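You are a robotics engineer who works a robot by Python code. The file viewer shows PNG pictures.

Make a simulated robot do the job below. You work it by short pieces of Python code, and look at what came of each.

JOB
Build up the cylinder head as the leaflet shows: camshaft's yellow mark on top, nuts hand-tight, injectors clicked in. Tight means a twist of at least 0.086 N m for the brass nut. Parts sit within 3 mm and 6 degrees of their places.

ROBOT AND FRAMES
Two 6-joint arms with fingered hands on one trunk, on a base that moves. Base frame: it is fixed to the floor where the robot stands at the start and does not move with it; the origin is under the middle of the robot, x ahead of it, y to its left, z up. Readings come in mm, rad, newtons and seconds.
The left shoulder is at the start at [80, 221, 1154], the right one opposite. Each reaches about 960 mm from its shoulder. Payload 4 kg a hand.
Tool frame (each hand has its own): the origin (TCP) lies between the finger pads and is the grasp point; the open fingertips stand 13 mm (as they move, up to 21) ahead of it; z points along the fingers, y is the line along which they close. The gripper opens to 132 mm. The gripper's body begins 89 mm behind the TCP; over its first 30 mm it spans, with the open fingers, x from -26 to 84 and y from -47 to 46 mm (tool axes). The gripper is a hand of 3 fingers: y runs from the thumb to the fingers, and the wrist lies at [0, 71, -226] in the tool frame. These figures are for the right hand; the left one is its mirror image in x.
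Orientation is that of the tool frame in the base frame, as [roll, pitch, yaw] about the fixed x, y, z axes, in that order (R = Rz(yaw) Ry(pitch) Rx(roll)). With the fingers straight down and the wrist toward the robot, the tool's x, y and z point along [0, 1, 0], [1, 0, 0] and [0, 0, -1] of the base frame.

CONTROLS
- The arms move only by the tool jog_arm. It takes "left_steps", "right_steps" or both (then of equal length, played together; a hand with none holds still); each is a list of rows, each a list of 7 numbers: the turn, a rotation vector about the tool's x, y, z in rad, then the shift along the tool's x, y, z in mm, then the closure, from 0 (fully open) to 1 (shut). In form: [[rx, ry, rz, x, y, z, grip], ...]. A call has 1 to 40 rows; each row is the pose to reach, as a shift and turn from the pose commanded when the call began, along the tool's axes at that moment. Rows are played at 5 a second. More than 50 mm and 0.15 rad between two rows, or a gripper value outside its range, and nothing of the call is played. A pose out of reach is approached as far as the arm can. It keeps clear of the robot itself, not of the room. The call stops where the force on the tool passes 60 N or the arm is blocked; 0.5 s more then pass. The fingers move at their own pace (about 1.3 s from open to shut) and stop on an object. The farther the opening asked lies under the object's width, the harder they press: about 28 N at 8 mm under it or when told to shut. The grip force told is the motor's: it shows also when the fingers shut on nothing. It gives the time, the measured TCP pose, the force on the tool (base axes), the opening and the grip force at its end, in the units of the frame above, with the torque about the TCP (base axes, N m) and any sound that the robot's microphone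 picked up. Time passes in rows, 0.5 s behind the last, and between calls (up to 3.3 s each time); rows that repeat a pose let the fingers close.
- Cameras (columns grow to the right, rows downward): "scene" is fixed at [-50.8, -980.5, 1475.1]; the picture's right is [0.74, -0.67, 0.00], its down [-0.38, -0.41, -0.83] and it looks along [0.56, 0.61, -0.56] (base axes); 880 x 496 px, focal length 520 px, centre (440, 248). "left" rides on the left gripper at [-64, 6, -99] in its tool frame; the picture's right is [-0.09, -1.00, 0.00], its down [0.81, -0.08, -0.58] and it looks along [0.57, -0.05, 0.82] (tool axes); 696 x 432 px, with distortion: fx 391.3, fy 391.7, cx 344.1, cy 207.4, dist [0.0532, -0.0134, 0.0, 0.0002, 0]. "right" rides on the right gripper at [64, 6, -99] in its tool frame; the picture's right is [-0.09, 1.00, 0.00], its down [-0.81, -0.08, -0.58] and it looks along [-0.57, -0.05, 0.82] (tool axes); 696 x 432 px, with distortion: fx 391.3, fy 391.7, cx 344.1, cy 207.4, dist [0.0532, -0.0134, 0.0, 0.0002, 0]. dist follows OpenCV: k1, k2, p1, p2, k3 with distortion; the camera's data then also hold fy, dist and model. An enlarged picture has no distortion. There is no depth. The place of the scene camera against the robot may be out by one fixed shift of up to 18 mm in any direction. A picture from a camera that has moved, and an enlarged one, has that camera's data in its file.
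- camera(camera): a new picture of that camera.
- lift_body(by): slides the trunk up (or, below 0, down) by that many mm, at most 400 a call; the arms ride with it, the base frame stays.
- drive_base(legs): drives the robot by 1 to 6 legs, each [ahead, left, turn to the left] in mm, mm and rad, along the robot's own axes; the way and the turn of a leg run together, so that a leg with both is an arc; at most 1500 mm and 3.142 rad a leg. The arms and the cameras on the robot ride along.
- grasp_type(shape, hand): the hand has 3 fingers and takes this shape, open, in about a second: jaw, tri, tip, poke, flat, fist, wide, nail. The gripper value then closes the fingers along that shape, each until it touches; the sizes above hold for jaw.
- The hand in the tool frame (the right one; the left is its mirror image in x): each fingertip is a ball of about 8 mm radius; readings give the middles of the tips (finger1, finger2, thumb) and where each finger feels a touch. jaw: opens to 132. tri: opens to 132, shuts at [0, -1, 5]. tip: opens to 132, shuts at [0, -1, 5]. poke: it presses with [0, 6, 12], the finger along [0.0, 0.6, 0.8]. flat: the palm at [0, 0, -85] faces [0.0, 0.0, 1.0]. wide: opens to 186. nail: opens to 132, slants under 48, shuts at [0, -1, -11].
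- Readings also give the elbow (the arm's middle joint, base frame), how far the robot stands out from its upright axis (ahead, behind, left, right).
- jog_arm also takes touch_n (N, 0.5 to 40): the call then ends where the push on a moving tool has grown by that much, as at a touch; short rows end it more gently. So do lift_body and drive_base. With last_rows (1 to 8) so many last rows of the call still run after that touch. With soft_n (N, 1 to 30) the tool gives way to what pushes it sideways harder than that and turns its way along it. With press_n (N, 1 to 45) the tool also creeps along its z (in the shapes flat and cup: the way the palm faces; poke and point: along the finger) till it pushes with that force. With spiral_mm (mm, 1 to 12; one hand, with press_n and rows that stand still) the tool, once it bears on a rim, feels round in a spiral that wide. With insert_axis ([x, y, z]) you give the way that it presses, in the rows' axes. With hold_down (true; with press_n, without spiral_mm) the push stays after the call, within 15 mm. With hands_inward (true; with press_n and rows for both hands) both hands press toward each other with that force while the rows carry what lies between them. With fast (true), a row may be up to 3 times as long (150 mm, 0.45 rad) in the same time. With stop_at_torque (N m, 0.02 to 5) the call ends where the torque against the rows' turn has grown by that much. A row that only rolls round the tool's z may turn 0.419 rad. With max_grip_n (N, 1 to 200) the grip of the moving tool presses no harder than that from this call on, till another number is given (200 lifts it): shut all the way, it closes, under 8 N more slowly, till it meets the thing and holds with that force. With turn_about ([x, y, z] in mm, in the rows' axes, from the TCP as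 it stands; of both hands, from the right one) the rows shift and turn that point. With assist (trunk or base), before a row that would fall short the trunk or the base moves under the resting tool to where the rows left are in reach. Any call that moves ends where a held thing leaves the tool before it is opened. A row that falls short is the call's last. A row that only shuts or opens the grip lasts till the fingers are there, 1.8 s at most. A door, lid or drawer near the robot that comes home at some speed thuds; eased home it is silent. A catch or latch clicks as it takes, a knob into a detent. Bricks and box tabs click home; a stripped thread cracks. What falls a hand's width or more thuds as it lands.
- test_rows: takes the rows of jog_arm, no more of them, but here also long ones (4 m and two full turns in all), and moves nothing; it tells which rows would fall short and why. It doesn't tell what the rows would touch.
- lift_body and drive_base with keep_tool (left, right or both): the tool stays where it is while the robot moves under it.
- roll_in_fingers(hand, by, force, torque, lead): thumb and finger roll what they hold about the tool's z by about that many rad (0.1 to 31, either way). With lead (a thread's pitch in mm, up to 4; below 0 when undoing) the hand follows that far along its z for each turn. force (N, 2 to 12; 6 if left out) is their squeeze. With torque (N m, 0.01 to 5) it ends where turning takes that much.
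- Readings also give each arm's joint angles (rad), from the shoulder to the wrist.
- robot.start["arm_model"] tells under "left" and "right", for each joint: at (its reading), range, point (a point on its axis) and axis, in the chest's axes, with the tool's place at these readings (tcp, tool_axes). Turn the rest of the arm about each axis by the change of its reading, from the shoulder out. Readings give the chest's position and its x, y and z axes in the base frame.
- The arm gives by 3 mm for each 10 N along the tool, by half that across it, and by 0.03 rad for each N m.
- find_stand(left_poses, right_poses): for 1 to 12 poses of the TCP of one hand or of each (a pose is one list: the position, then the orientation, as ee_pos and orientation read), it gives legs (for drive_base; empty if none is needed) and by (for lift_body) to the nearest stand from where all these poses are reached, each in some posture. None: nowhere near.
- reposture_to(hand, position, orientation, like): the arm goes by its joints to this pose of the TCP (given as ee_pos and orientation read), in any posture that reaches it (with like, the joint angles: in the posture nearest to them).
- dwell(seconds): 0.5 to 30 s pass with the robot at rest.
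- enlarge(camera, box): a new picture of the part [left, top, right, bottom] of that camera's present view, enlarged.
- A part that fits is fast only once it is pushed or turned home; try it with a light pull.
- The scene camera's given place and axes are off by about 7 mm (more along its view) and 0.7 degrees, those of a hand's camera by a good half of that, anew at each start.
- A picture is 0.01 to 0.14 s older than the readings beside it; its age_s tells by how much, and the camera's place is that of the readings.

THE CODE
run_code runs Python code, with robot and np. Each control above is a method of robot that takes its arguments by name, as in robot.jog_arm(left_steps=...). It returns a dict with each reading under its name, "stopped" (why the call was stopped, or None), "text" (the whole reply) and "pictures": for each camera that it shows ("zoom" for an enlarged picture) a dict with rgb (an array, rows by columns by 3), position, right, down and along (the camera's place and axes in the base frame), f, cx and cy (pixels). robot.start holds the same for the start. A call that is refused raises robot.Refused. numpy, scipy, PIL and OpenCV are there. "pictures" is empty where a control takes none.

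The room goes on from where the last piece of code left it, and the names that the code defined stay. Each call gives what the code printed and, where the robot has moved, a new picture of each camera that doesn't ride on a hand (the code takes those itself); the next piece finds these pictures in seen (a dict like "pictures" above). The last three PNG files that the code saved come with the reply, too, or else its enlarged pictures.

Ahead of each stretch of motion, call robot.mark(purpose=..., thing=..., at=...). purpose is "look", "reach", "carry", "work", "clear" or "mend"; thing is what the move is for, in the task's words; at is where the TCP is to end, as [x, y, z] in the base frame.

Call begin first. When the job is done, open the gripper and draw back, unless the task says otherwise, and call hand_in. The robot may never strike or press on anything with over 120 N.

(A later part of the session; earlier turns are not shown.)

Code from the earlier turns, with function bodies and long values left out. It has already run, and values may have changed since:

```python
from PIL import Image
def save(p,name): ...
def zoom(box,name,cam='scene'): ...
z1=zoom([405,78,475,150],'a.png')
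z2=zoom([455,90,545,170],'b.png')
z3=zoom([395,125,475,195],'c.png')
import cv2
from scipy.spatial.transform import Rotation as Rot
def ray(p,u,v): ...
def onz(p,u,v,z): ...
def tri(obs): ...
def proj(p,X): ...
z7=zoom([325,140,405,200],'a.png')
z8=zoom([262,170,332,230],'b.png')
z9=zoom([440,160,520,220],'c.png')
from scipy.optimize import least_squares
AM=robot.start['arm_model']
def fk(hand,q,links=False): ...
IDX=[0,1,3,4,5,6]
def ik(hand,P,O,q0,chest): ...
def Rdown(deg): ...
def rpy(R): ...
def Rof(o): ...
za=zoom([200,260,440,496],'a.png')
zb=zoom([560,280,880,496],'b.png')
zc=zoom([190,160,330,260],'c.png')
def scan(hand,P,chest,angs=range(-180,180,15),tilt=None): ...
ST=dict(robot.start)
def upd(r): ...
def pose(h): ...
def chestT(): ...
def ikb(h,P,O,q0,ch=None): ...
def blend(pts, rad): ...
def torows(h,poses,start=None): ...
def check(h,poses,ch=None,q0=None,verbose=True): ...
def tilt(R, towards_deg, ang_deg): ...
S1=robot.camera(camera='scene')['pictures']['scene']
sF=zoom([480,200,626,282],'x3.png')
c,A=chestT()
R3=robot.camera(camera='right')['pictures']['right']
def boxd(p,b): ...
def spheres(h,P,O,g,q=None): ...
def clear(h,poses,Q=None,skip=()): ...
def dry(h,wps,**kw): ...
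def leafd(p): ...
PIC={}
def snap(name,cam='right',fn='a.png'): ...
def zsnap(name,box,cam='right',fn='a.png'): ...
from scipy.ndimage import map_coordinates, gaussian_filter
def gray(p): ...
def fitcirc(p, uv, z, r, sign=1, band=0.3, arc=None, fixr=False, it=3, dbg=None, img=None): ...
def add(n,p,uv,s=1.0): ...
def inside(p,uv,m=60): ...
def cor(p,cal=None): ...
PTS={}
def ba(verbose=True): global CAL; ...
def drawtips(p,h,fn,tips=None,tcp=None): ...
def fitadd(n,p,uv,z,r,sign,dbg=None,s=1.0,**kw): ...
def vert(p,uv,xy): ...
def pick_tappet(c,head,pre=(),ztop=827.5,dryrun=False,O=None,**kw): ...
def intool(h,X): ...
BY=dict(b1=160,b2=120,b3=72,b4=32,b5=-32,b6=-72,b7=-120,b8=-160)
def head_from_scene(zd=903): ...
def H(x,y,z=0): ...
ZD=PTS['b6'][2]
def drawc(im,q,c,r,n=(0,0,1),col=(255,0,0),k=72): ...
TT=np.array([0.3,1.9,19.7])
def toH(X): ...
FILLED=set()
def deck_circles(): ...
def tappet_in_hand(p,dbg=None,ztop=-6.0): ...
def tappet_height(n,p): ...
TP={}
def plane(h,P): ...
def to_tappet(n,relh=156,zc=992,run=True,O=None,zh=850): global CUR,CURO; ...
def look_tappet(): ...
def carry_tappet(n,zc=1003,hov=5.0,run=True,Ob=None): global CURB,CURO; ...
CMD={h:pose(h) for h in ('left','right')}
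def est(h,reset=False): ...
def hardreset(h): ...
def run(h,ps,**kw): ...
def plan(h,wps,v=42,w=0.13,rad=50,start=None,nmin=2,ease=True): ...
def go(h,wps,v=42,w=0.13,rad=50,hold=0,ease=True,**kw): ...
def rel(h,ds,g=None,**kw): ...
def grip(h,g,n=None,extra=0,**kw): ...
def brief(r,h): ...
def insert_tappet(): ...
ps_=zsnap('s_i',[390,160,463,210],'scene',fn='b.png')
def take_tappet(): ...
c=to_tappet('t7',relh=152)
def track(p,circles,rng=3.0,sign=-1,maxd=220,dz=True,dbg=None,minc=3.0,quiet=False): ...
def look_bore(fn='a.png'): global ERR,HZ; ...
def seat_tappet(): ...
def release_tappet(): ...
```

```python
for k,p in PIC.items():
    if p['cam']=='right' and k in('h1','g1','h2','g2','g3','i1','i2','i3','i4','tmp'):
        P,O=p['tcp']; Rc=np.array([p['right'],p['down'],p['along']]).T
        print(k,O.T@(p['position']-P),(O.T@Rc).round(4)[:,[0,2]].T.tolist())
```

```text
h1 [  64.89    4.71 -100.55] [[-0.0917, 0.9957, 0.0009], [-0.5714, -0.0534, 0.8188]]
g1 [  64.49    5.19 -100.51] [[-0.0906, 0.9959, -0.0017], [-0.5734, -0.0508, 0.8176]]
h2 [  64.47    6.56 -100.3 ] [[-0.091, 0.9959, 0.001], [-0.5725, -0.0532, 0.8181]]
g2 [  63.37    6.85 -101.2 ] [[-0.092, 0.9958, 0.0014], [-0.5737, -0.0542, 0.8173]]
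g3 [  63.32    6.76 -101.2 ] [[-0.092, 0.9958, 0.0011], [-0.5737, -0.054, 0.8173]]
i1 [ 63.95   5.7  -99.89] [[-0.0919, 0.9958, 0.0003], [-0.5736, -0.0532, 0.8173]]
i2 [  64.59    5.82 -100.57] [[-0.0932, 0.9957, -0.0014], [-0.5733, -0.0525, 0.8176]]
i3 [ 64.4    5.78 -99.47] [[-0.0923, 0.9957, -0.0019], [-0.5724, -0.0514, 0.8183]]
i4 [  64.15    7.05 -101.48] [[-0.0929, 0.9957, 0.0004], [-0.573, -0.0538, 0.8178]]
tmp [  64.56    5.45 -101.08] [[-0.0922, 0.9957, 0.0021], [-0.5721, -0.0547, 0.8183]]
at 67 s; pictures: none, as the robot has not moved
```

```python
CO={}
def learn_mount(h):
    L=[(p['tcp'][1].T@(np.array(p['position'])-p['tcp'][0]),p['tcp'][1].T@np.array([p['right'],p['down'],p['along']]).T) for p in PIC.values() if p['cam']==h]
    CO[h]=(np.mean([l[0] for l in L],0),Rot.from_matrix(np.array([l[1] for l in L])).mean().as_matrix()); print(CO[h][0])
learn_mount('right')
def ptcp(p):
    t,Rm=CO[p['cam']]; Rc=Rot.from_matrix(np.array([p['right'],p['down'],p['along']]).T).as_matrix(); O=Rc@Rm.T
    return np.array(p['position'])-O@t,O
def tappet_in_hand(p,dbg=None,ztop=-6.0):
    P,O=ptcp(p); q=cor(p); hd=np.degrees(np.arctan2(-O[1,0],-O[0,0]))
    c,rr,px,e=fitcirc(q,proj(q,P+O@[0.5,1.8,ztop]),P[2]-ztop,16.7,1,arc=[(hd-80,hd+80)],dbg=dbg,band=0.2)
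    cam=np.array(q['position']); c=cam+(c-cam)*16.68/rr
    return O.T@(c-P),rr,e
def look_bore(fn='a.png'):
    global ERR,HZ
    pc=zsnap('tmp',[170,0,530,245],fn=None); p2=zsnap('tmp2',[190,235,540,432],fn=None); dbg=pc['rgb'].copy(); d2=p2['rgb'].copy()
    d=track([pc,p2],deck_circles(),dbg=[dbg,d2],maxd=200,rng=3.5); t,rr,e=tappet_in_hand(pc,dbg)
    P,O=ptcp(pc); bot=P+O@(t+[0,0,25.5])
    q=cor(pc); drawc(dbg,q,bot,17.4,col=(255,255,0)); drawc(dbg,q,H(0,BY[CURB])+d,17.8,col=(0,0,255))
    Image.fromarray(dbg).save(fn)
    ERR=bot-H(0,BY[CURB])-d; HZ=P[2]-ZD-d[2]; print('in hand',t,'bottom rel. bore',ERR,'tcp above deck',round(HZ,1))
    return ERR
def take_tappet():
    c=TP[CUR+'s']; P,O=ptcp(PIC['tmp']); Pc,Oc=CMD['right']; D=c-O@np.array([0.6,1.8,-5.2])-P; P1=Pc+D
    ps=plan('right',[(Pc+D*[1,1,0.35],Oc,0.58),(P1,Oc,0.62)],v=11,rad=8); ps+=[(P1,Oc,0.62),(P1,Oc,1.0)]
    r=run('right',ps,max_grip_n=7)
    t=r.get('right_touch'); ok=t is not None and all(x is not None for x in t) and 25<r['right_grip_width']<34
    print('held',ok); return ok
def cycle(t,b,relh=155,**kw):
    c=to_tappet(t,relh=relh,**kw)
    if np.linalg.norm(c-TP[t])<4 and take_tappet():
        carry_tappet(b,hov=7)
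        if np.linalg.norm(ERR[:2])<6 and seat_tappet(): release_tappet()
cycle('t5','b4')
```

```text
[  64.27    5.74 -100.51]
right rows 11 ikerr 0.0 qmin [-0.41  0.26  1.79 -0.36 -1.81 -2.8 ] qmax [ 0.11  0.42  2.04 -0.32 -1.42 -2.7 ] low elbow [ 291. -460.  952.]
{'table': (37, 'fing', 10), 'head': (20, 'fing', 0), 'ped3': (7, 'fing', 1), 'cam': (41, 'elbow', 1)}
t=70.0 right pos=[ 673.  -533.6  849.1] head=145.6 z=[-0.007, 0.002, -1.0] F=[-0.2, 0.0, 0.0] T=[-0.01, -0.02, 0.01] w=58.7 gf=0.0 
seen [ 667.81 -532.9   827.4 ] expected [ 667.47 -533.4   827.4 ] 17.229363724962372 0.10945710338468118 in tool [ 2.32  4.53 21.73]
t=72.8 right pos=[ 668.3 -535.   821.2] head=145.6 z=[-0.005, 0.001, -1.0] F=[-0.03, 0.24, 0.21] T=[0.02, -0.01, -0.02] w=28.4 gf=4.8 
    {'right_touch': [[8.4, 15.0, 4.7], [-8.4, 17.0, 5.1], [-0.3, -15.7, 3.5]]}
held True
right rows 17 ikerr 0.0 qmin [-0.75  0.25  1.56 -0.53 -1.86 -2.73] qmax [ 0.12  0.64  2.   -0.31 -1.39 -2.42] low elbow [ 287. -460.  951.]
{'table': (26, 'fing', 0), 'head': (14, 'fing', 16), 'ped2': (5, 'fing', 16), 'ped3': (23, 'fing', 7), 'cam': (42, 'elbow', 8)}
t=76.7 right pos=[625.7 -86.6 929. ] head=172.2 z=[0.003, -0.003, -1.0] F=[-0.2, -0.5, -0.2] T=[0.01, 0.0, -0.02] w=28.5 gf=6.7 
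    {'right_touch': [[7.2, 15.1, 4.7], [-9.9, 16.7, 4.5], [0.2, -15.6, 4.5]]}
track [-0.6  -0.69  1.57] inliers 179 / 190
in hand [-0.4   1.72 -6.23] bottom rel. bore [-2.01 -0.61  7.1 ] tcp above deck 26.4
track [-0.6  -0.69  1.57] inliers 179 / 190
in hand [-0.41  1.72 -6.22] bottom rel. bore [-2.01 -0.6   7.09] tcp above deck 26.4
t=77.8 right pos=[628.2 -84.7 924.5] head=172.2 z=[0.003, -0.001, -1.0] F=[-0.2, -0.3, -1.2] T=[0.0, 0.0, -0.02] w=28.5 gf=7.2 
    {'right_touch': [[7.0, 14.9, 4.4], [-8.7, 17.5, 4.4], [-0.1, -15.3, 3.6]]}
track [-1.41 -1.25  0.58] inliers 188 / 195
in hand [-0.49  1.71 -6.18] bottom rel. bore [0.31 1.51 2.39] tcp above deck 21.7
t=79.2 right pos=[627.7 -88.  922.3] head=172.2 z=[0.003, -0.001, -1.0] F=[-0.4, -0.2, -0.1] T=[0.01, -0.01, 0.01] w=29.5 gf=7.3 STOP: stopped in row 4 (right hand): the force on the tool changed by as much as was asked; the commanded pose now lies on the row's line, as far along as the tool got
    {'right_touch': [[7.6, 16.7, 5.8], [-9.2, 17.4, 5.3], [-0.3, -16.0, 4.3]]}
track [-0.72 -0.76  0.96] inliers 187 / 190
in hand [-1.03  2.09 -5.88] bottom rel. bore [ 0.49  0.35 -0.84] tcp above deck 18.8
t=80.7 right pos=[627.7 -87.9 922.1] head=172.2 z=[0.003, -0.001, -1.0] F=[-0.9, -0.6, 0.6] T=[0.02, -0.02, 0.01] w=29.6 gf=6.6 STOP: stopped in row 4 (right hand): the force on the tool changed by as much as was asked; the commanded pose now lies on the row's line, as far along as the tool got
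    {'right_touch': [[8.6, 15.9, 5.4], [-8.8, 16.9, 5.4], [-0.2, -15.7, 3.6]]}
track [-0.71 -0.79  1.01] inliers 189 / 192
in hand [-1.    2.21 -5.96] bottom rel. bore [ 0.4   0.39 -1.  ] tcp above deck 18.5
t=82.3 right pos=[627.2 -88.3 922.1] head=172.2 z=[0.003, -0.001, -1.0] F=[-0.6, 0.3, 0.8] T=[0.01, 0.0, -0.02] w=28.3 gf=7.0 STOP: stopped in row 4 (right hand): the force on the tool changed by as much as was asked; the commanded pose now lies on the row's line, as far along as the tool got
    {'right_touch': [[8.3, 15.5, 5.2], [-9.1, 16.9, 5.3], [-1.0, -15.9, 3.8]]}
track [-0.71 -0.71  0.98] inliers 188 / 195
in hand [-1.2   1.72 -5.87] bottom rel. bore [ 0.38  0.12 -1.07] tcp above deck 18.6
at 82 s; pictures: scene, a.png
```

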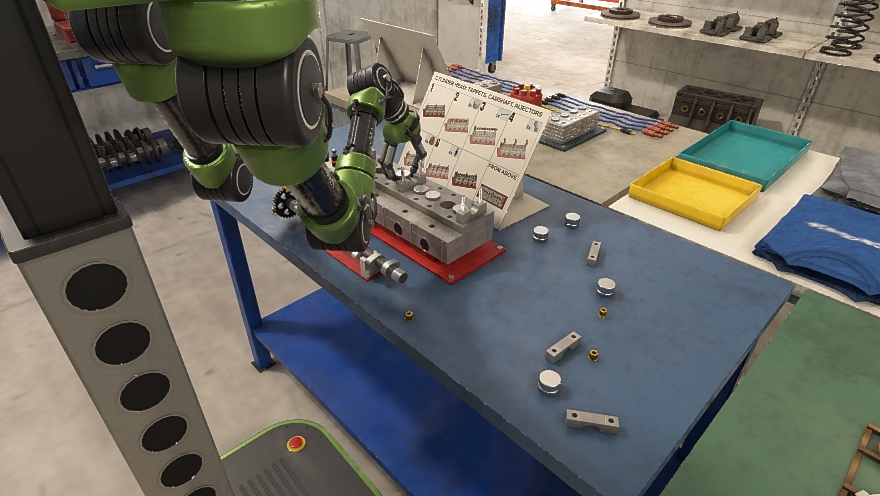

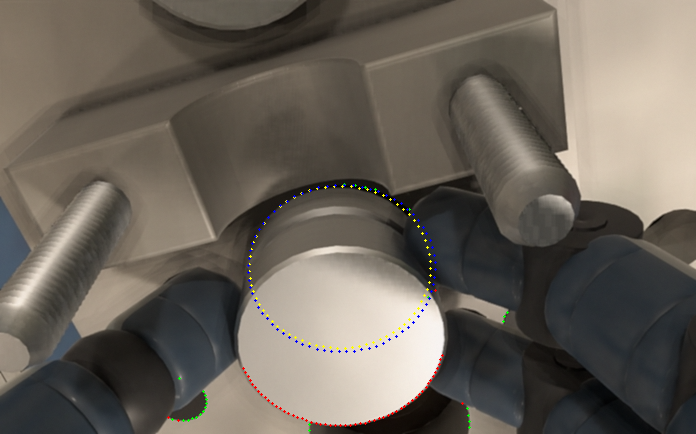

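```python
pz=zsnap('tmp3',[280,75,420,165],fn=None); im=cv2.convertScaleAbs(pz['rgb'],alpha=1.8); Image.fromarray(im).save('a.png')
uv=proj(cor(S1),H(0,BY[CURB],12)); p=zsnap('s_i',[uv[0]-30,uv[1]-20,uv[0]+30,uv[1]+16],'scene',fn='b.png')
print(ST['right_fingertips'])
```

```text
[[11.8, 20.3, 5.1], [-12.5, 21.8, 5.1], [-0.6, -23.9, 4.2]]
at 82 s; pictures: a.png, b.png
```

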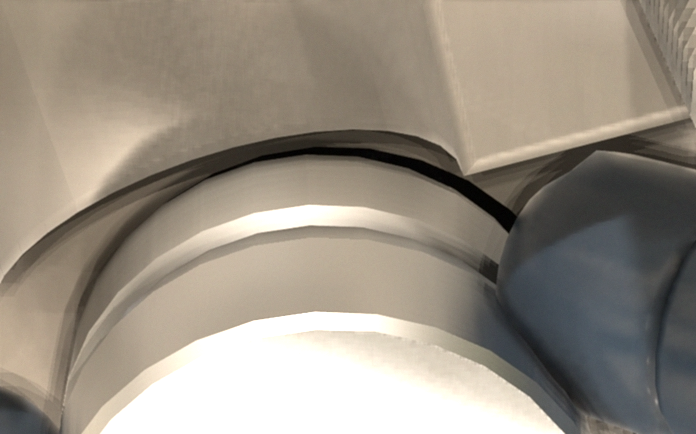

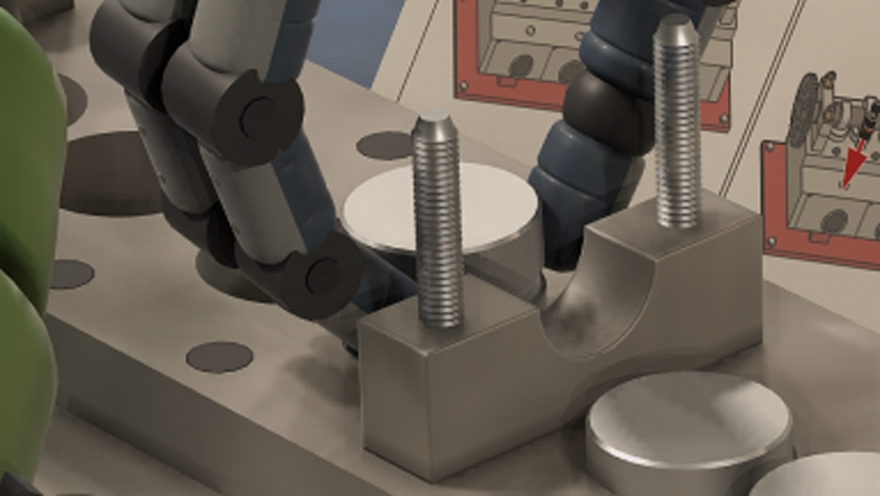

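```python
e=np.array([-1.0,0.0,0])
r=rel('right',[e*0.5+[0,0,1.0],e+[0,0,0.7],e+[0,0,-0.7],e+[0,0,-2.2],e+[0,0,-3.6]],touch_n=3)
look_bore(); pz=zsnap('tmp3',[280,75,420,165],fn=None); im=cv2.convertScaleAbs(pz['rgb'],alpha=1.8); Image.fromarray(im).save('b.png')
```

```text
t=83.9 right pos=[626.4 -87.1 920.5] head=172.2 z=[0.003, -0.001, -1.0] F=[-1.2, 0.2, 0.7] T=[0.01, 0.03, -0.01] w=28.3 gf=6.6 STOP: stopped in row 5 (right hand): the force on the tool changed by as much as was asked; the commanded pose now lies on the row's line, as far along as the tool got
    {'right_touch': [[8.3, 15.1, 5.1], [-8.8, 16.4, 4.8], [-0.6, -16.7, 3.9]]}
track [-0.07 -0.49  0.81] inliers 190 / 192
in hand [-1.1   1.58 -5.79] bottom rel. bore [ 0.3   0.18 -1.08] tcp above deck 18.6
at 84 s; pictures: scene, a.png, b.png
```

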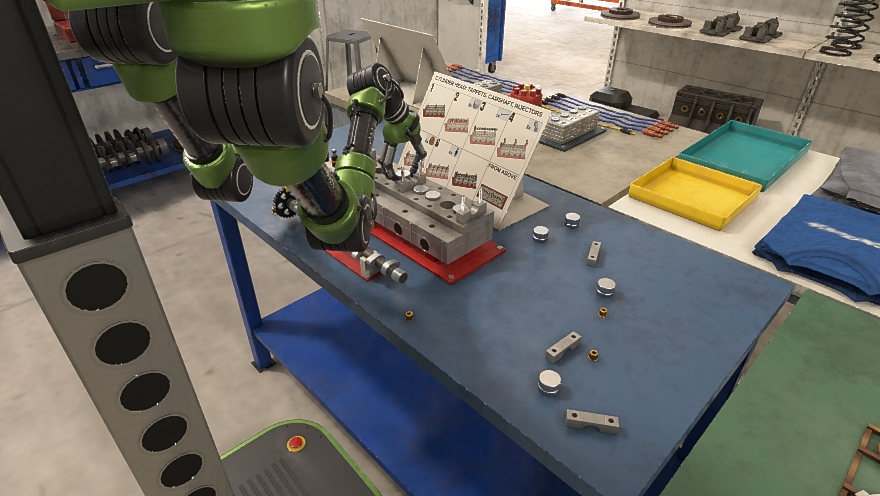

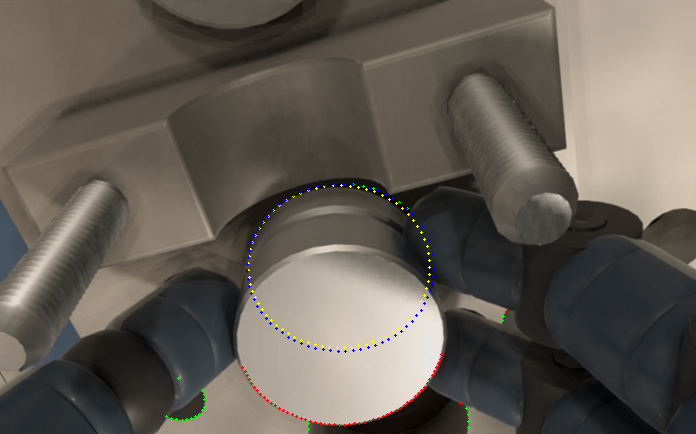

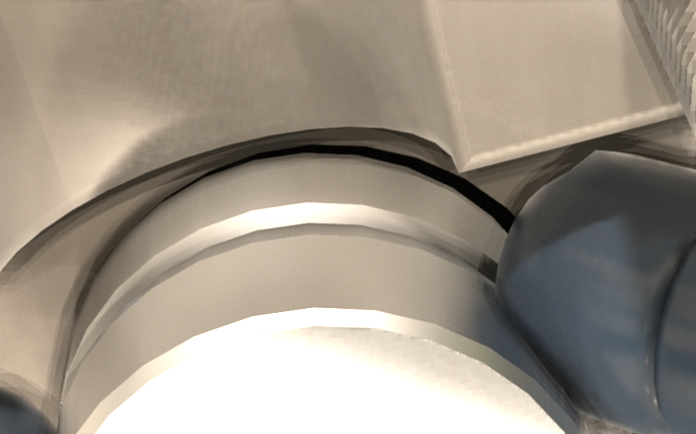

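```python
e=np.array([-1.0,-0.2,0])
r=rel('right',[e*0.6+[0,0,1.5],e+[0,0,1.5],e+[0,0,0],e+[0,0,-1.8],e+[0,0,-3.6]],touch_n=5)
look_bore(); pz=zsnap('tmp3',[280,75,420,165],fn=None); im=cv2.convertScaleAbs(pz['rgb'],alpha=1.8); Image.fromarray(im).save('b.png')
```

```text
t=85.2 right pos=[624.6 -86.1 916.5] head=172.2 z=[0.003, -0.003, -1.0] F=[0.2, -1.3, -1.4] T=[0.04, -0.02, 0.04] w=27.8 gf=7.3 
    {'right_touch': [[7.9, 14.5, 4.7], [-8.0, 14.9, 5.1], [0.6, -17.0, 3.8]]}
track [-1.24  0.67  0.59] inliers 192 / 206
in hand [-0.93  0.68 -5.74] bottom rel. bore [-0.46  0.64 -5.01] tcp above deck 14.8
at 85 s; pictures: scene, a.png, b.png
```

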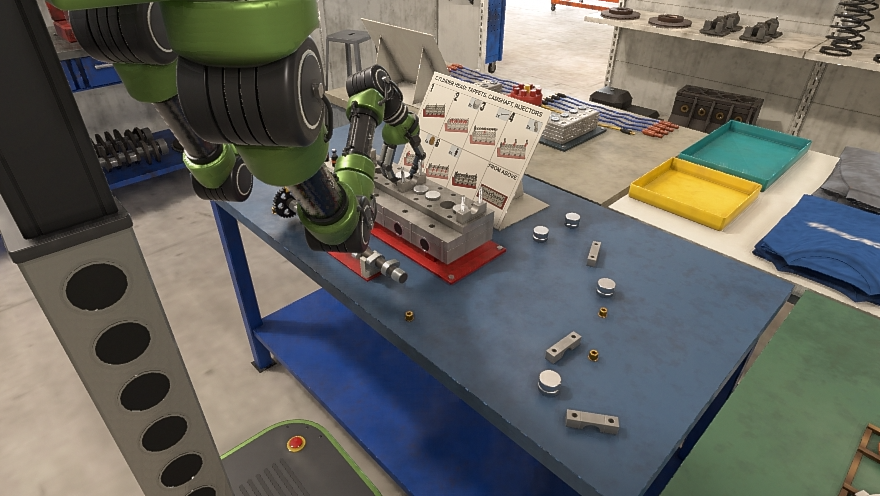

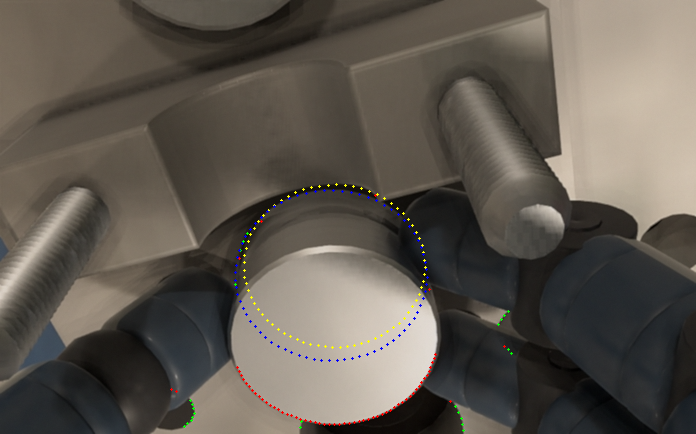

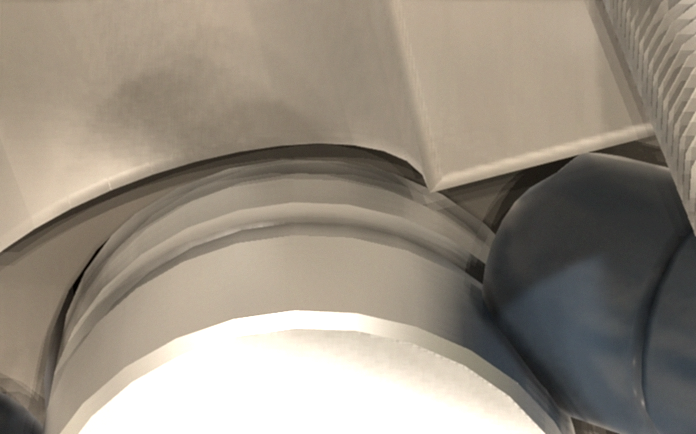

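```python
release_tappet()
def seat_tappet():
    bias=np.array([-0.45,0,0])
    if np.linalg.norm((ERR-bias)[:2])>0.8 and ERR[2]>3:
        e=-(ERR-bias)*[1,1,0]; dz=ERR[2]-2.5
        rel('right',[e*0.7+[0,0,-dz*0.5],e*0.9+[0,0,-dz]]); look_bore()
    e=-(ERR-bias)*[1,1,0]*0.85; tot=HZ-15.0; free=max(ERR[2]-1.2,0)
    zs=[free]+list(np.linspace(free,tot,max(2,int(np.ceil((tot-free)/2)))+1)[1:])
    r=rel('right',[e+[0,0,-z] for z in zs],touch_n=4.5); look_bore()
    return ERR[2]<-2.4
cycle('t8','b1',relh=155)
```

```text
t=86.5 right pos=[624.6 -85.9 916.9] head=172.2 z=[0.003, -0.001, -1.0] F=[0.07, -0.31, -0.28] T=[0.0, 0.02, 0.03] w=43.5 gf=0.1 
top above deck 8.5 16.8 0.03
right rows 19 ikerr 0.0 qmin [-0.74 -0.09  1.58 -0.61 -2.01 -2.71] qmax [ 0.55  0.61  2.4  -0.33 -1.5  -2.43] low elbow [ 164. -449.  928.]
{'table': (37, 'fing', 18), 'head': (19, 'fing', 0), 'ped2': (6, 'fing', 1), 'ped3': (14, 'thumb', 6), 'cam': (43, 'elbow', 5)}
t=90.8 right pos=[ 465.9 -671.1  848. ] head=119.0 z=[-0.003, 0.007, -1.0] F=[-1.0, 0.4, 0.3] T=[-0.03, 0.0, 0.0] w=58.6 gf=0.0 
seen [ 461.75 -670.37  827.4 ] expected [ 462.94 -669.93  827.4 ] 16.933500644397466 0.15213325140695133 in tool [ 3.3   2.5  20.62]
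t=94.1 right pos=[ 464.9 -671.   823.7] head=119.1 z=[-0.003, 0.007, -1.0] F=[0.06, -0.04, 0.03] T=[0.0, 0.02, 0.01] w=27.4 gf=5.5 
    {'right_touch': [[8.1, 16.9, 5.4], [-8.1, 17.0, 4.4], [-1.0, -14.9, 4.4]]}
held True
right rows 23 ikerr 5.5 qmin [-0.87 -0.09  1.2  -0.59 -2.01 -2.74] qmax [ 0.55  0.8   2.44 -0.33 -1.39 -2.52] low elbow [ 161. -448.  929.]
{'table': (29, 'fing', 0), 'head': (14, 'fing', 22), 'ped1': (-3, 'thumb', 22), 'ped2': (23, 'fing', 16), 'ped3': (41, 'thumb', 11), 'cam': (45, 'elbow', 13)}
t=96.7 right pos=[ 524.7 -405.8  987.5] head=146.6 z=[0.0, 0.005, -1.0] F=[-0.6, -0.1, -0.4] T=[0.02, 0.0, 0.01] w=27.7 gf=7.4 
    {'right_touch': [[7.9, 16.7, 4.5], [-7.7, 17.3, 4.4], [-1.5, -14.4, 4.0]], 'right hand out of reach, approached as far as the arm can': 'row 10 (row 10: joint 5 at its end (1 is at the shoulder); short by 30.0 mm and 0.052 rad)'}
track: too few
Traceback (most recent call last):
  File "code51", line 12, in <module>
    cycle('t8','b1',relh=155)
    ~~~~~^^^^^^^^^^^^^^^^^^^^
  File "code47", line 33, in cycle
    carry_tappet(b,hov=7)
    ~~~~~~~~~~~~^^^^^^^^^
  File "code40", line 19, in carry_tappet
    go('right',wps,rad=35); return look_bore()
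                                   ~~~~~~~~~^^
  File "code47", line 20, in look_bore
    q=cor(pc); drawc(dbg,q,bot,17.4,col=(255,255,0)); drawc(dbg,q,H(0,BY[CURB])+d,17.8,col=(0,0,255))
                                                                  ~~~~~~~~~~~~~^~
TypeError: unsupported operand type(s) for +: 'float' and 'NoneType'
at 97 s; pictures: scene, b.png, a.png
```

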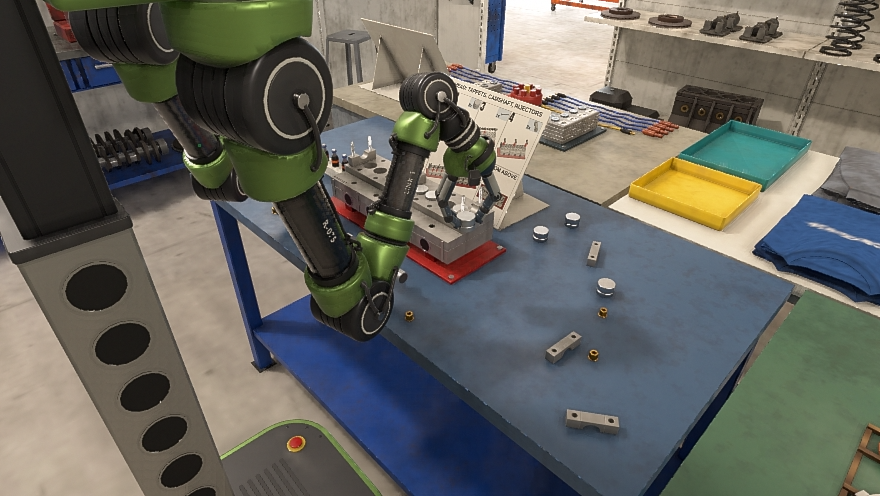

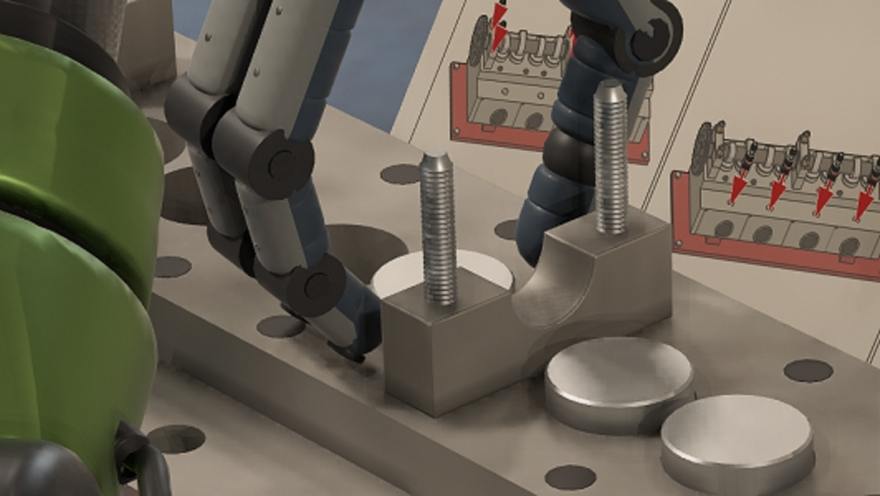

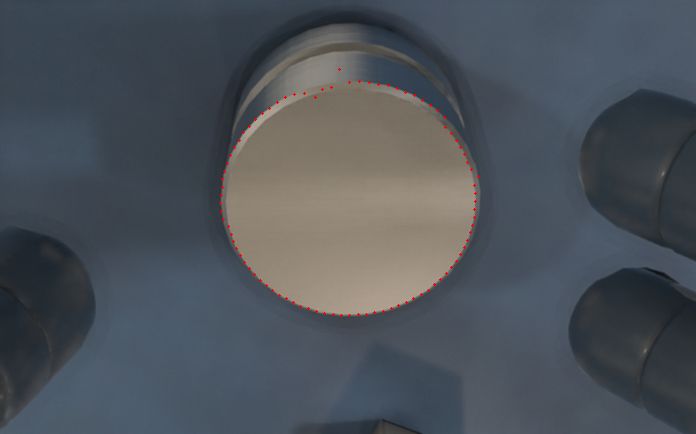

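```python
hardreset('right')
_run=run
def run(h,ps,**kw):
    r=_run(h,ps,**kw)
    if any('out of reach' in k for k in r): hardreset(h); raise RuntimeError('short')
    return r
def margin(h,Q):
    rg=np.array(AM[h]['range']); return np.minimum(Q-rg[:,0],rg[:,1]-Q)[:,IDX].min(0)
def go(h,wps,v=42,w=0.13,rad=50,hold=0,ease=True,mm=0.02,**kw):
    ps=plan(h,wps,v,w,rad,ease=ease); ps=ps+[ps[-1]]*hold
    e,Q=check(h,ps,verbose=False)
    if e>1 or margin(h,Q[1:] if len(Q)>1 else Q).min()<mm: check(h,ps); raise RuntimeError('ik')
    return run(h,ps,**kw)
CURB='b1'; O1=Rdown(191); Pb=H(0,159.5,7)-O1@TT
wps=[((590,-370,1000),Rdown(165),None),((610,-200,1003),Rdown(182),None),((Pb[0],Pb[1]-4,1003),O1,None),(Pb+[0,-3,25],O1,None),(Pb,O1,None)]
ps,Q=dry('right',wps,rad=35)
robot.mark(purpose='carry',thing='tappet into bore 1',at=(Pb-[0,0,12]).round().tolist())
go('right',wps,rad=35); look_bore()
```

```text
right rows 16 ikerr 0.0 qmin [-0.87  0.2   1.2  -0.51 -1.99 -2.83] qmax [-0.24  0.8   2.38 -0.35 -1.4  -2.5 ] low elbow [ 268. -418.  946.]
{'head': (14, 'fing', 15), 'ped1': (-4, 'fing', 15), 'ped2': (23, 'fing', 8), 'ped3': (21, 'fing', 3), 'cam': (40, 'elbow', 5)}
t=101.0 right pos=[621.4  45.4 928. ] head=191.0 z=[0.003, -0.001, -1.0] F=[0.1, 0.6, -1.3] T=[-0.01, -0.03, -0.01] w=27.4 gf=6.8 
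    {'right_touch': [[7.9, 17.1, 4.2], [-7.9, 17.2, 4.8], [-1.3, -15.6, 3.7]]}
track [-0.76 -1.18 -0.01] inliers 92 / 94
in hand [ 0.22  2.39 -4.24] bottom rel. bore [-0.5   2.56  4.19] tcp above deck 25.5
at 101 s; pictures: scene, a.png
```

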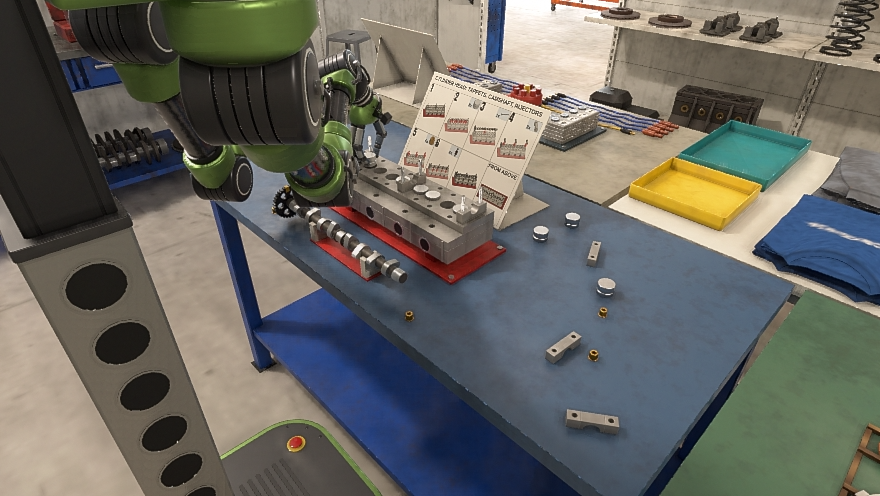

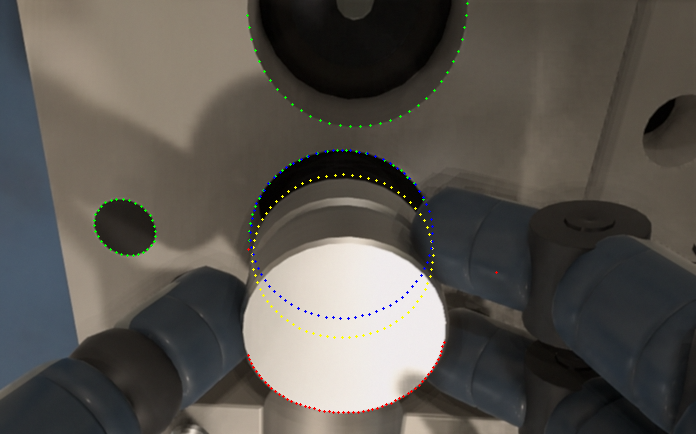

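```python
if seat_tappet(): release_tappet()
else:
    pz=zsnap('tmp3',[280,75,420,165],fn=None); im=cv2.convertScaleAbs(pz['rgb'],alpha=1.8); Image.fromarray(im).save('b.png')
```

```text
t=101.7 right pos=[620.7  41.8 926.8] head=191.0 z=[0.003, -0.001, -1.0] F=[-0.1, -0.3, -0.3] T=[-0.01, -0.02, -0.02] w=27.4 gf=6.7 
    {'right_touch': [[8.2, 17.0, 4.7], [-7.8, 17.3, 5.1], [-1.8, -14.8, 3.7]]}
track [ 0.75 -0.5   0.42] inliers 94 / 95
in hand [ 0.27  2.38 -4.25] bottom rel. bore [-0.72 -0.47  3.5 ] tcp above deck 24.8
t=103.1 right pos=[622.2  42.  923. ] head=191.0 z=[0.003, -0.001, -1.0] F=[-0.8, -1.4, 0.8] T=[0.0, -0.02, 0.02] w=28.0 gf=6.8 STOP: stopped in row 5 (right hand): the force on the tool changed by as much as was asked; the commanded pose now lies on the row's line, as far along as the tool got
    {'right_touch': [[8.1, 16.9, 5.1], [-8.8, 17.5, 5.4], [-1.5, -14.8, 3.8]]}
track [-1.08 -0.13  0.39] inliers 86 / 92
in hand [-0.08  2.95 -4.25] bottom rel. bore [ 0.19 -0.13 -0.2 ] tcp above deck 21.0
at 103 s; pictures: scene, a.png, b.png
```

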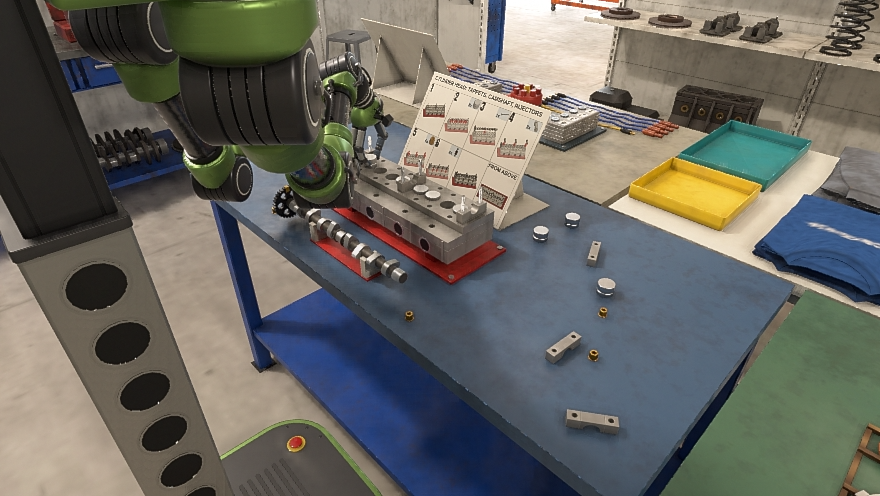

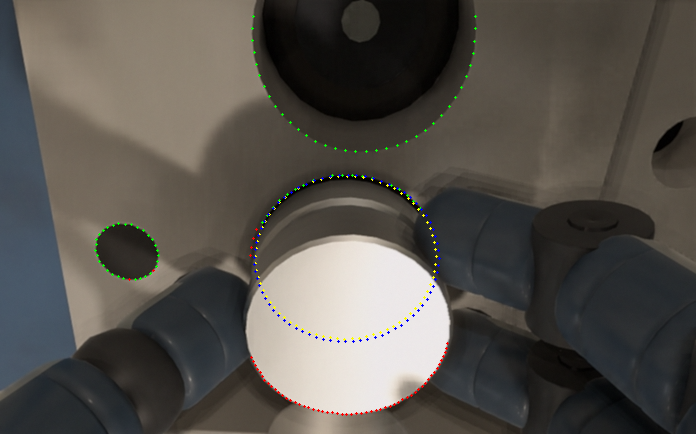

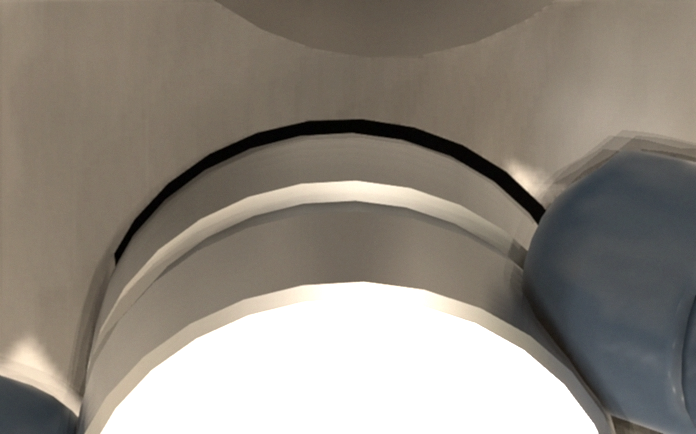

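```python
r=rel('right',[[0,0,0]]*2,press_n=4,spiral_mm=2); print(r['text'][-500:])
look_bore()
```

```text
t=106.5 right pos=[621.7  43.  916.4] head=191.0 z=[0.004, -0.001, -1.0] F=[-0.3, -0.76, 1.82] T=[0.01, -0.02, -0.01] w=28.0 gf=7.3 STOP: stopped in row 2 (right hand): it sank and bears again, or is held from two sides; the commanded pose is now the measured one
    {'right_touch': [[8.1, 16.5, 4.5], [-9.1, 18.2, 4.4], [-1.0, -16.5, 6.0]], 'the right tool went since the first touch': [0.2, -0.3, -6.8]}
 z of: [1.396, -0.349]
the right tool went since the first touch: [0.2, -0.3, -6.8]
trunk travel left (down, up): [-557.0, 283.0]
robot x, y, heading: [78.2, -226.4, 0.012]
stands out: [611.0, 290.0, 626.0, 320.0]
chest position: [80.5, -223.2, 1304.6]
chest axes: [[1.0, 0.0082, -0.0022], [-0.0082, 1.0, -0.0019], [0.0022, 0.0019, 1.0]]
stops so far: 1, the hardest at 98 N
stopped in row 2 (right hand): it sank and bears again, or is held from two sides; the commanded pose is now the measured one
track [-1.05 -1.35 -0.29] inliers 87 / 90
in hand [-0.5   2.84 -3.82] bottom rel. bore [ 0.49 -0.13 -7.86] tcp above deck 13.8
at 106 s; pictures: scene, a.png
```

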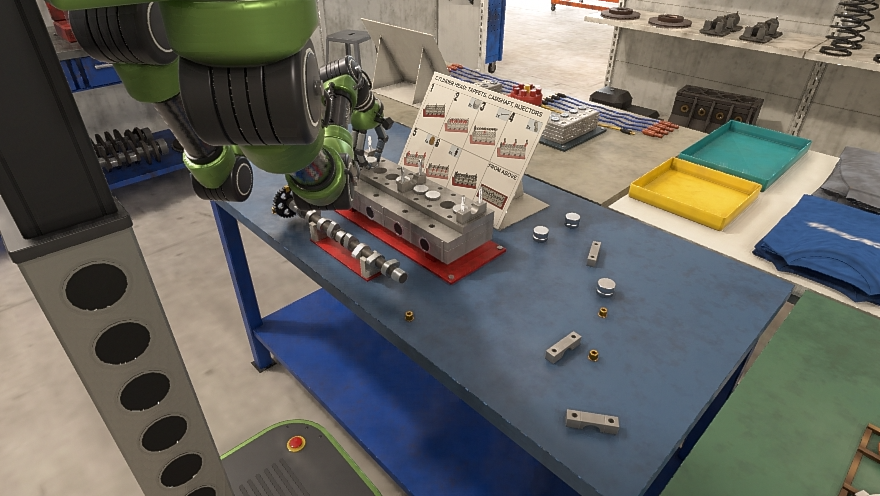

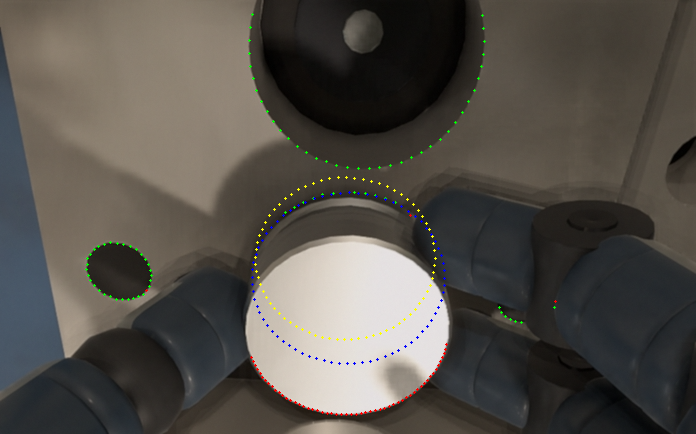

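```python
def release_tappet(lift=0.0):
    rel('right',[[0,0,lift]],g=0.66); FILLED.add(CURB)
    uv=proj(cor(S1),H(0,BY[CURB],8)); p=zsnap('s_i',[uv[0]-40,uv[1]-28,uv[0]+40,uv[1]+22],'scene',fn='b.png')
    pc=zsnap('tmp',[170,0,530,245],fn=None); P,O=pose('right'); q=cor(pc); hd=np.degrees(np.arctan2(-O[1,0],-O[0,0]))
    c,rr,px,e=fitcirc(q,proj(q,H(0,BY[CURB],8)),ZD+8,16.7,1,arc=[(hd-80,hd+80)],band=0.2)
    o,dv=ray(q,*px); xy=H(0,BY[CURB]); t=(xy[:2]-o[:2])@dv[:2]/(dv[:2]@dv[:2]); z=(o+t*dv)[2]-ZD; print('top above deck',round(z,1),round(rr,1),round(e,2)); return z
z=release_tappet(1.2)
def seat_tappet():
    bias=np.array([-0.3,0,0]); e=-(ERR-bias)*[1,1,0]*0.9; tot=HZ-15.0; free=max(ERR[2]-2,0)
    zs=[free*0.4,free]+list(np.linspace(free,tot,max(2,int(np.ceil((tot-free)/2)))+1)[1:]); es=[0.8*e]+[e]*(len(zs)-1)
    r=rel('right',[ee+[0,0,-z] for ee,z in zip(es,zs)],touch_n=3); look_bore()
    if ERR[2]<-2.4: return 0.01
    if np.linalg.norm(ERR[:2])>3: return 0
    r=rel('right',[[0,0,0]]*2,press_n=4,spiral_mm=2.5); look_bore()
    return 1.2 if ERR[2]<-2.4 else 0
def cycle(t,b,relh=155,**kw):
    c=to_tappet(t,relh=relh,**kw)
    if np.linalg.norm(c-TP[t])<4 and take_tappet():
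        carry_tappet(b,hov=7)
        if np.linalg.norm(ERR[:2])<6:
            s=seat_tappet()
            if s: return release_tappet(s)
if z<11: cycle('t4','b7',relh=160)
```

```text
t=107.2 right pos=[622.9  42.4 916.9] head=191.0 z=[0.004, -0.001, -1.0] F=[-0.9, 0.8, 0.0] T=[0.0, -0.03, -0.02] w=31.7 gf=0.0 
top above deck 8.6 16.8 0.03
right rows 20 ikerr 0.0 qmin [-0.87  0.48  1.21 -0.43 -1.73 -2.79] qmax [ 0.2   0.8   1.84 -0.26 -1.28 -2.51] low elbow [ 366. -456.  990.]
{'table': (37, 'fing', 19), 'head': (19, 'fing', 0), 'ped1': (1, 'thumb', 0), 'ped2': (12, 'fing', 5), 'ped3': (12, 'fing', 10), 'cam': (48, 'elbow', 9)}
t=112.6 right pos=[ 747.5 -587.6  846.9] head=146.4 z=[-0.001, 0.001, -1.0] F=[-0.6, 1.0, 0.1] T=[0.0, -0.02, 0.0] w=58.4 gf=0.2 
seen [ 748.29 -588.85  827.4 ] expected [ 747.67 -588.42  827.4 ] 17.076476321666238 0.11672422922673142 in tool [ 0.6  -1.38 19.5 ]
t=115.0 right pos=[ 751.6 -588.7  820.9] head=146.4 z=[-0.002, 0.001, -1.0] F=[0.05, -0.01, 0.03] T=[0.01, -0.02, 0.02] w=28.8 gf=6.6 
    {'right_touch': [[8.0, 17.7, 5.2], [-7.7, 16.6, 4.4], [1.7, -14.9, 4.2]]}
held True
right rows 14 ikerr 0.0 qmin [-0.47  0.36  1.42 -0.33 -1.8  -2.85] qmax [ 0.2   0.51  1.97 -0.25 -1.26 -2.75] low elbow [ 308. -368.  967.]
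{'table': (27, 'fing', 0), 'head': (14, 'fing', 13), 'ped3': (23, 'fing', 8), 'cam': (39, 'elbow', 11)}
t=118.9 right pos=[ 636.7 -240.3  931.7] head=178.0 z=[0.002, -0.003, -1.0] F=[1.2, 1.3, -0.3] T=[0.04, -0.01, 0.0] w=28.3 gf=7.5 
    {'right_touch': [[7.4, 17.9, 4.6], [-8.3, 16.8, 5.4], [0.3, -15.3, 4.3]]}
track [-0.98 -0.25  1.13] inliers 130 / 139
in hand [ 1.78  2.6  -5.25] bottom rel. bore [ 2.17 -5.1   9.28] tcp above deck 29.5
t=120.4 right pos=[ 633.7 -235.2  923.2] head=178.0 z=[0.002, -0.003, -1.0] F=[1.1, -0.8, -0.1] T=[-0.05, 0.0, 0.01] w=28.2 gf=7.4 STOP: stopped in row 5 (right hand): the force on the tool changed by as much as was asked; the commanded pose now lies on the row's line, as far along as the tool got
    {'right_touch': [[8.0, 17.6, 4.6], [-8.2, 17.2, 4.0], [0.9, -14.9, 4.4]]}
track [-0.41  0.04  1.24] inliers 100 / 142
in hand [ 2.01  2.44 -5.49] bottom rel. bore [-0.51  0.59  0.51] tcp above deck 20.5
t=125.4 right pos=[ 634.1 -236.6  916.6] head=177.5 z=[-0.015, 0.011, -1.0] F=[-0.2, -1.39, 2.21] T=[-0.02, 0.01, -0.01] w=29.2 gf=7.0 STOP: stopped in row 2 (right hand): it sank and bears again, or is held from two sides; the commanded pose is now the measured one
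    {'right_touch': [[8.0, 18.5, 4.2], [-8.0, 15.9, 5.3], [0.6, -15.5, 2.8]], 'the right tool went since the first touch': [0.4, -2.0, -6.1]}
track [-0.83 -0.08  0.79] inliers 99 / 141
in hand [ 0.3   2.46 -4.21] bottom rel. bore [-0.43  0.41 -7.59] tcp above deck 13.6
t=126.2 right pos=[ 634.2 -235.2  918.7] head=177.6 z=[-0.015, 0.011, -1.0] F=[0.3, -0.4, 0.4] T=[0.04, 0.01, -0.02] w=35.3 gf=0.1 
top above deck 8.1 16.6 0.02
at 126 s; pictures: scene, a.png, b.png
```

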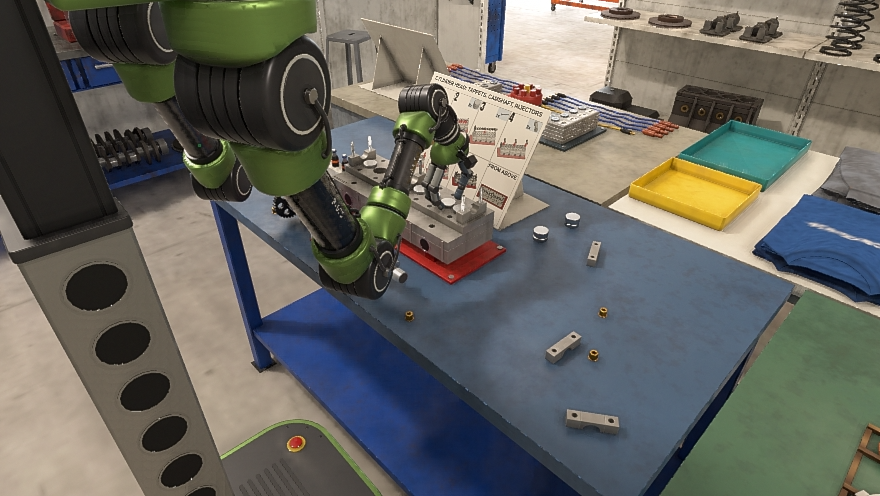

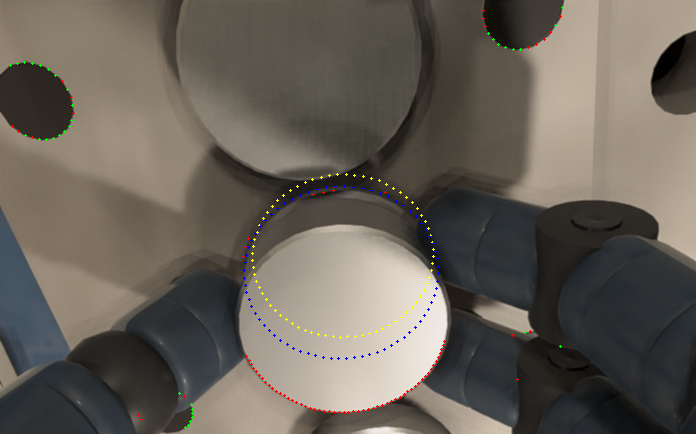

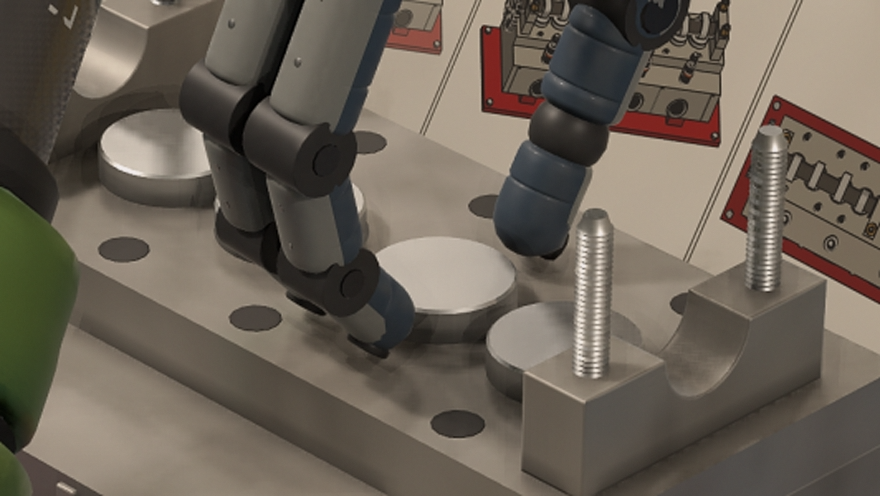

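```python
print('TR',tri([(cor(R3),233,292),(cor(z2),760,131)]))
print('BR',tri([(cor(PIC['h2']),428,287),(cor(sF),116,183)]), PTS['lfc'])
def leafd(p):
    a=np.array([758,800.]);b=np.array([905,1070.]); q=p[[0,2]]; t=np.clip((q-a)@(b-a)/((b-a)@(b-a)),0,1); dxz=np.linalg.norm(q-a-t*(b-a)); dy=max(-286-p[1],p[1]-130,0)
    return np.hypot(dxz,dy)
to_tappet('t2',relh=160,run=False)
c,A=chestT()
for dz in (0,-60,-100,-140):
    for z in (821,850,900):
        q,e=ikb('right',[915.5,-383,z],Rdown(168),[0,1.2,0,0.5,-0.2,-1,-2.8],ch=(c+[0,0,dz],A)); print(dz,z,q[IDX],round(e,1))
```

```text
Traceback (most recent call last):
  File "code56", line 2, in <module>
    print('TR',tri([(cor(R3),233,292),(cor(z2),760,131)]))
                                       ~~~^^^^
  File "code23", line 15, in cor
    c=(CAL if cal is None else cal)[p['cam']]
                                    ~^^^^^^^
KeyError: 'cam'
at 126 s; pictures: none, as the robot has not moved
```

```python
for p in (z1,z2,z3,z7,z8,z9,za,zb,zc): p['cam']='scene'
print('TR',tri([(cor(R3),233,292),(cor(z2),760,131)]))
print('BR',tri([(cor(PIC['h2']),428,287),(cor(sF),116,183)]), PTS['lfc'])
def leafd(p):
    a=np.array([758,800.]);b=np.array([905,1070.]); q=p[[0,2]]; t=np.clip((q-a)@(b-a)/((b-a)@(b-a)),0,1); dxz=np.linalg.norm(q-a-t*(b-a)); dy=max(-286-p[1],p[1]-130,0)
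    return np.hypot(dxz,dy)
to_tappet('t2',relh=160,run=False)
c,A=chestT()
for dz in (0,-60,-100,-140):
    for z in (821,850,900):
        q,e=ikb('right',[915.5,-383,z],Rdown(168),[0,1.2,0,0.5,-0.2,-1,-2.8],ch=(c+[0,0,dz],A)); print(dz,z,q[IDX],round(e,1))
```

```text
TR (array([ 907.88, -285.15, 1066.18]), [0.2, 0.2])
BR (array([ 759.89, -283.7 ,  805.46]), [0.7, 0.7]) [ 943.57 -291.47  807.99]
right rows 11 ikerr 0.0 qmin [-0.47  0.38  1.23 -0.31 -1.75 -2.84] qmax [-0.15  0.68  1.93 -0.24 -1.19 -2.74] low elbow [ 314. -366.  971.]
{'table': (37, 'fing', 10), 'head': (21, 'fing', 0), 'ped3': (14, 'fing', 3), 'cam': (39, 'elbow', 1), 'leaf': (44, 'body', 10)}
0 821 [-0.1   1.1   0.21 -0.34 -0.63 -2.61] 12.3
0 850 [-0.1   1.14  0.21 -0.32 -0.69 -2.64] 5.1
0 900 [-0.1   1.08  0.49 -0.26 -0.92 -2.73] 0.0
-60 821 [-0.1   1.12  0.36 -0.28 -0.83 -2.7 ] 0.0
-60 850 [-0.1   1.07  0.54 -0.25 -0.95 -2.74] 0.0
-60 900 [-0.1   1.07  0.68 -0.23 -1.09 -2.78] 0.0
-100 821 [-0.1   1.07  0.58 -0.25 -0.99 -2.75] 0.0
-100 850 [-0.1   1.07  0.66 -0.23 -1.07 -2.78] 0.0
-100 900 [-0.1   1.1   0.75 -0.22 -1.18 -2.81] 0.0
-140 821 [-0.1   1.07  0.68 -0.23 -1.1  -2.79] 0.0
-140 850 [-0.1   1.09  0.73 -0.22 -1.16 -2.8 ] 0.0
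-140 900 [-0.1   1.14  0.78 -0.22 -1.26 -2.82] 0.0
at 126 s; pictures: none, as the robot has not moved
```

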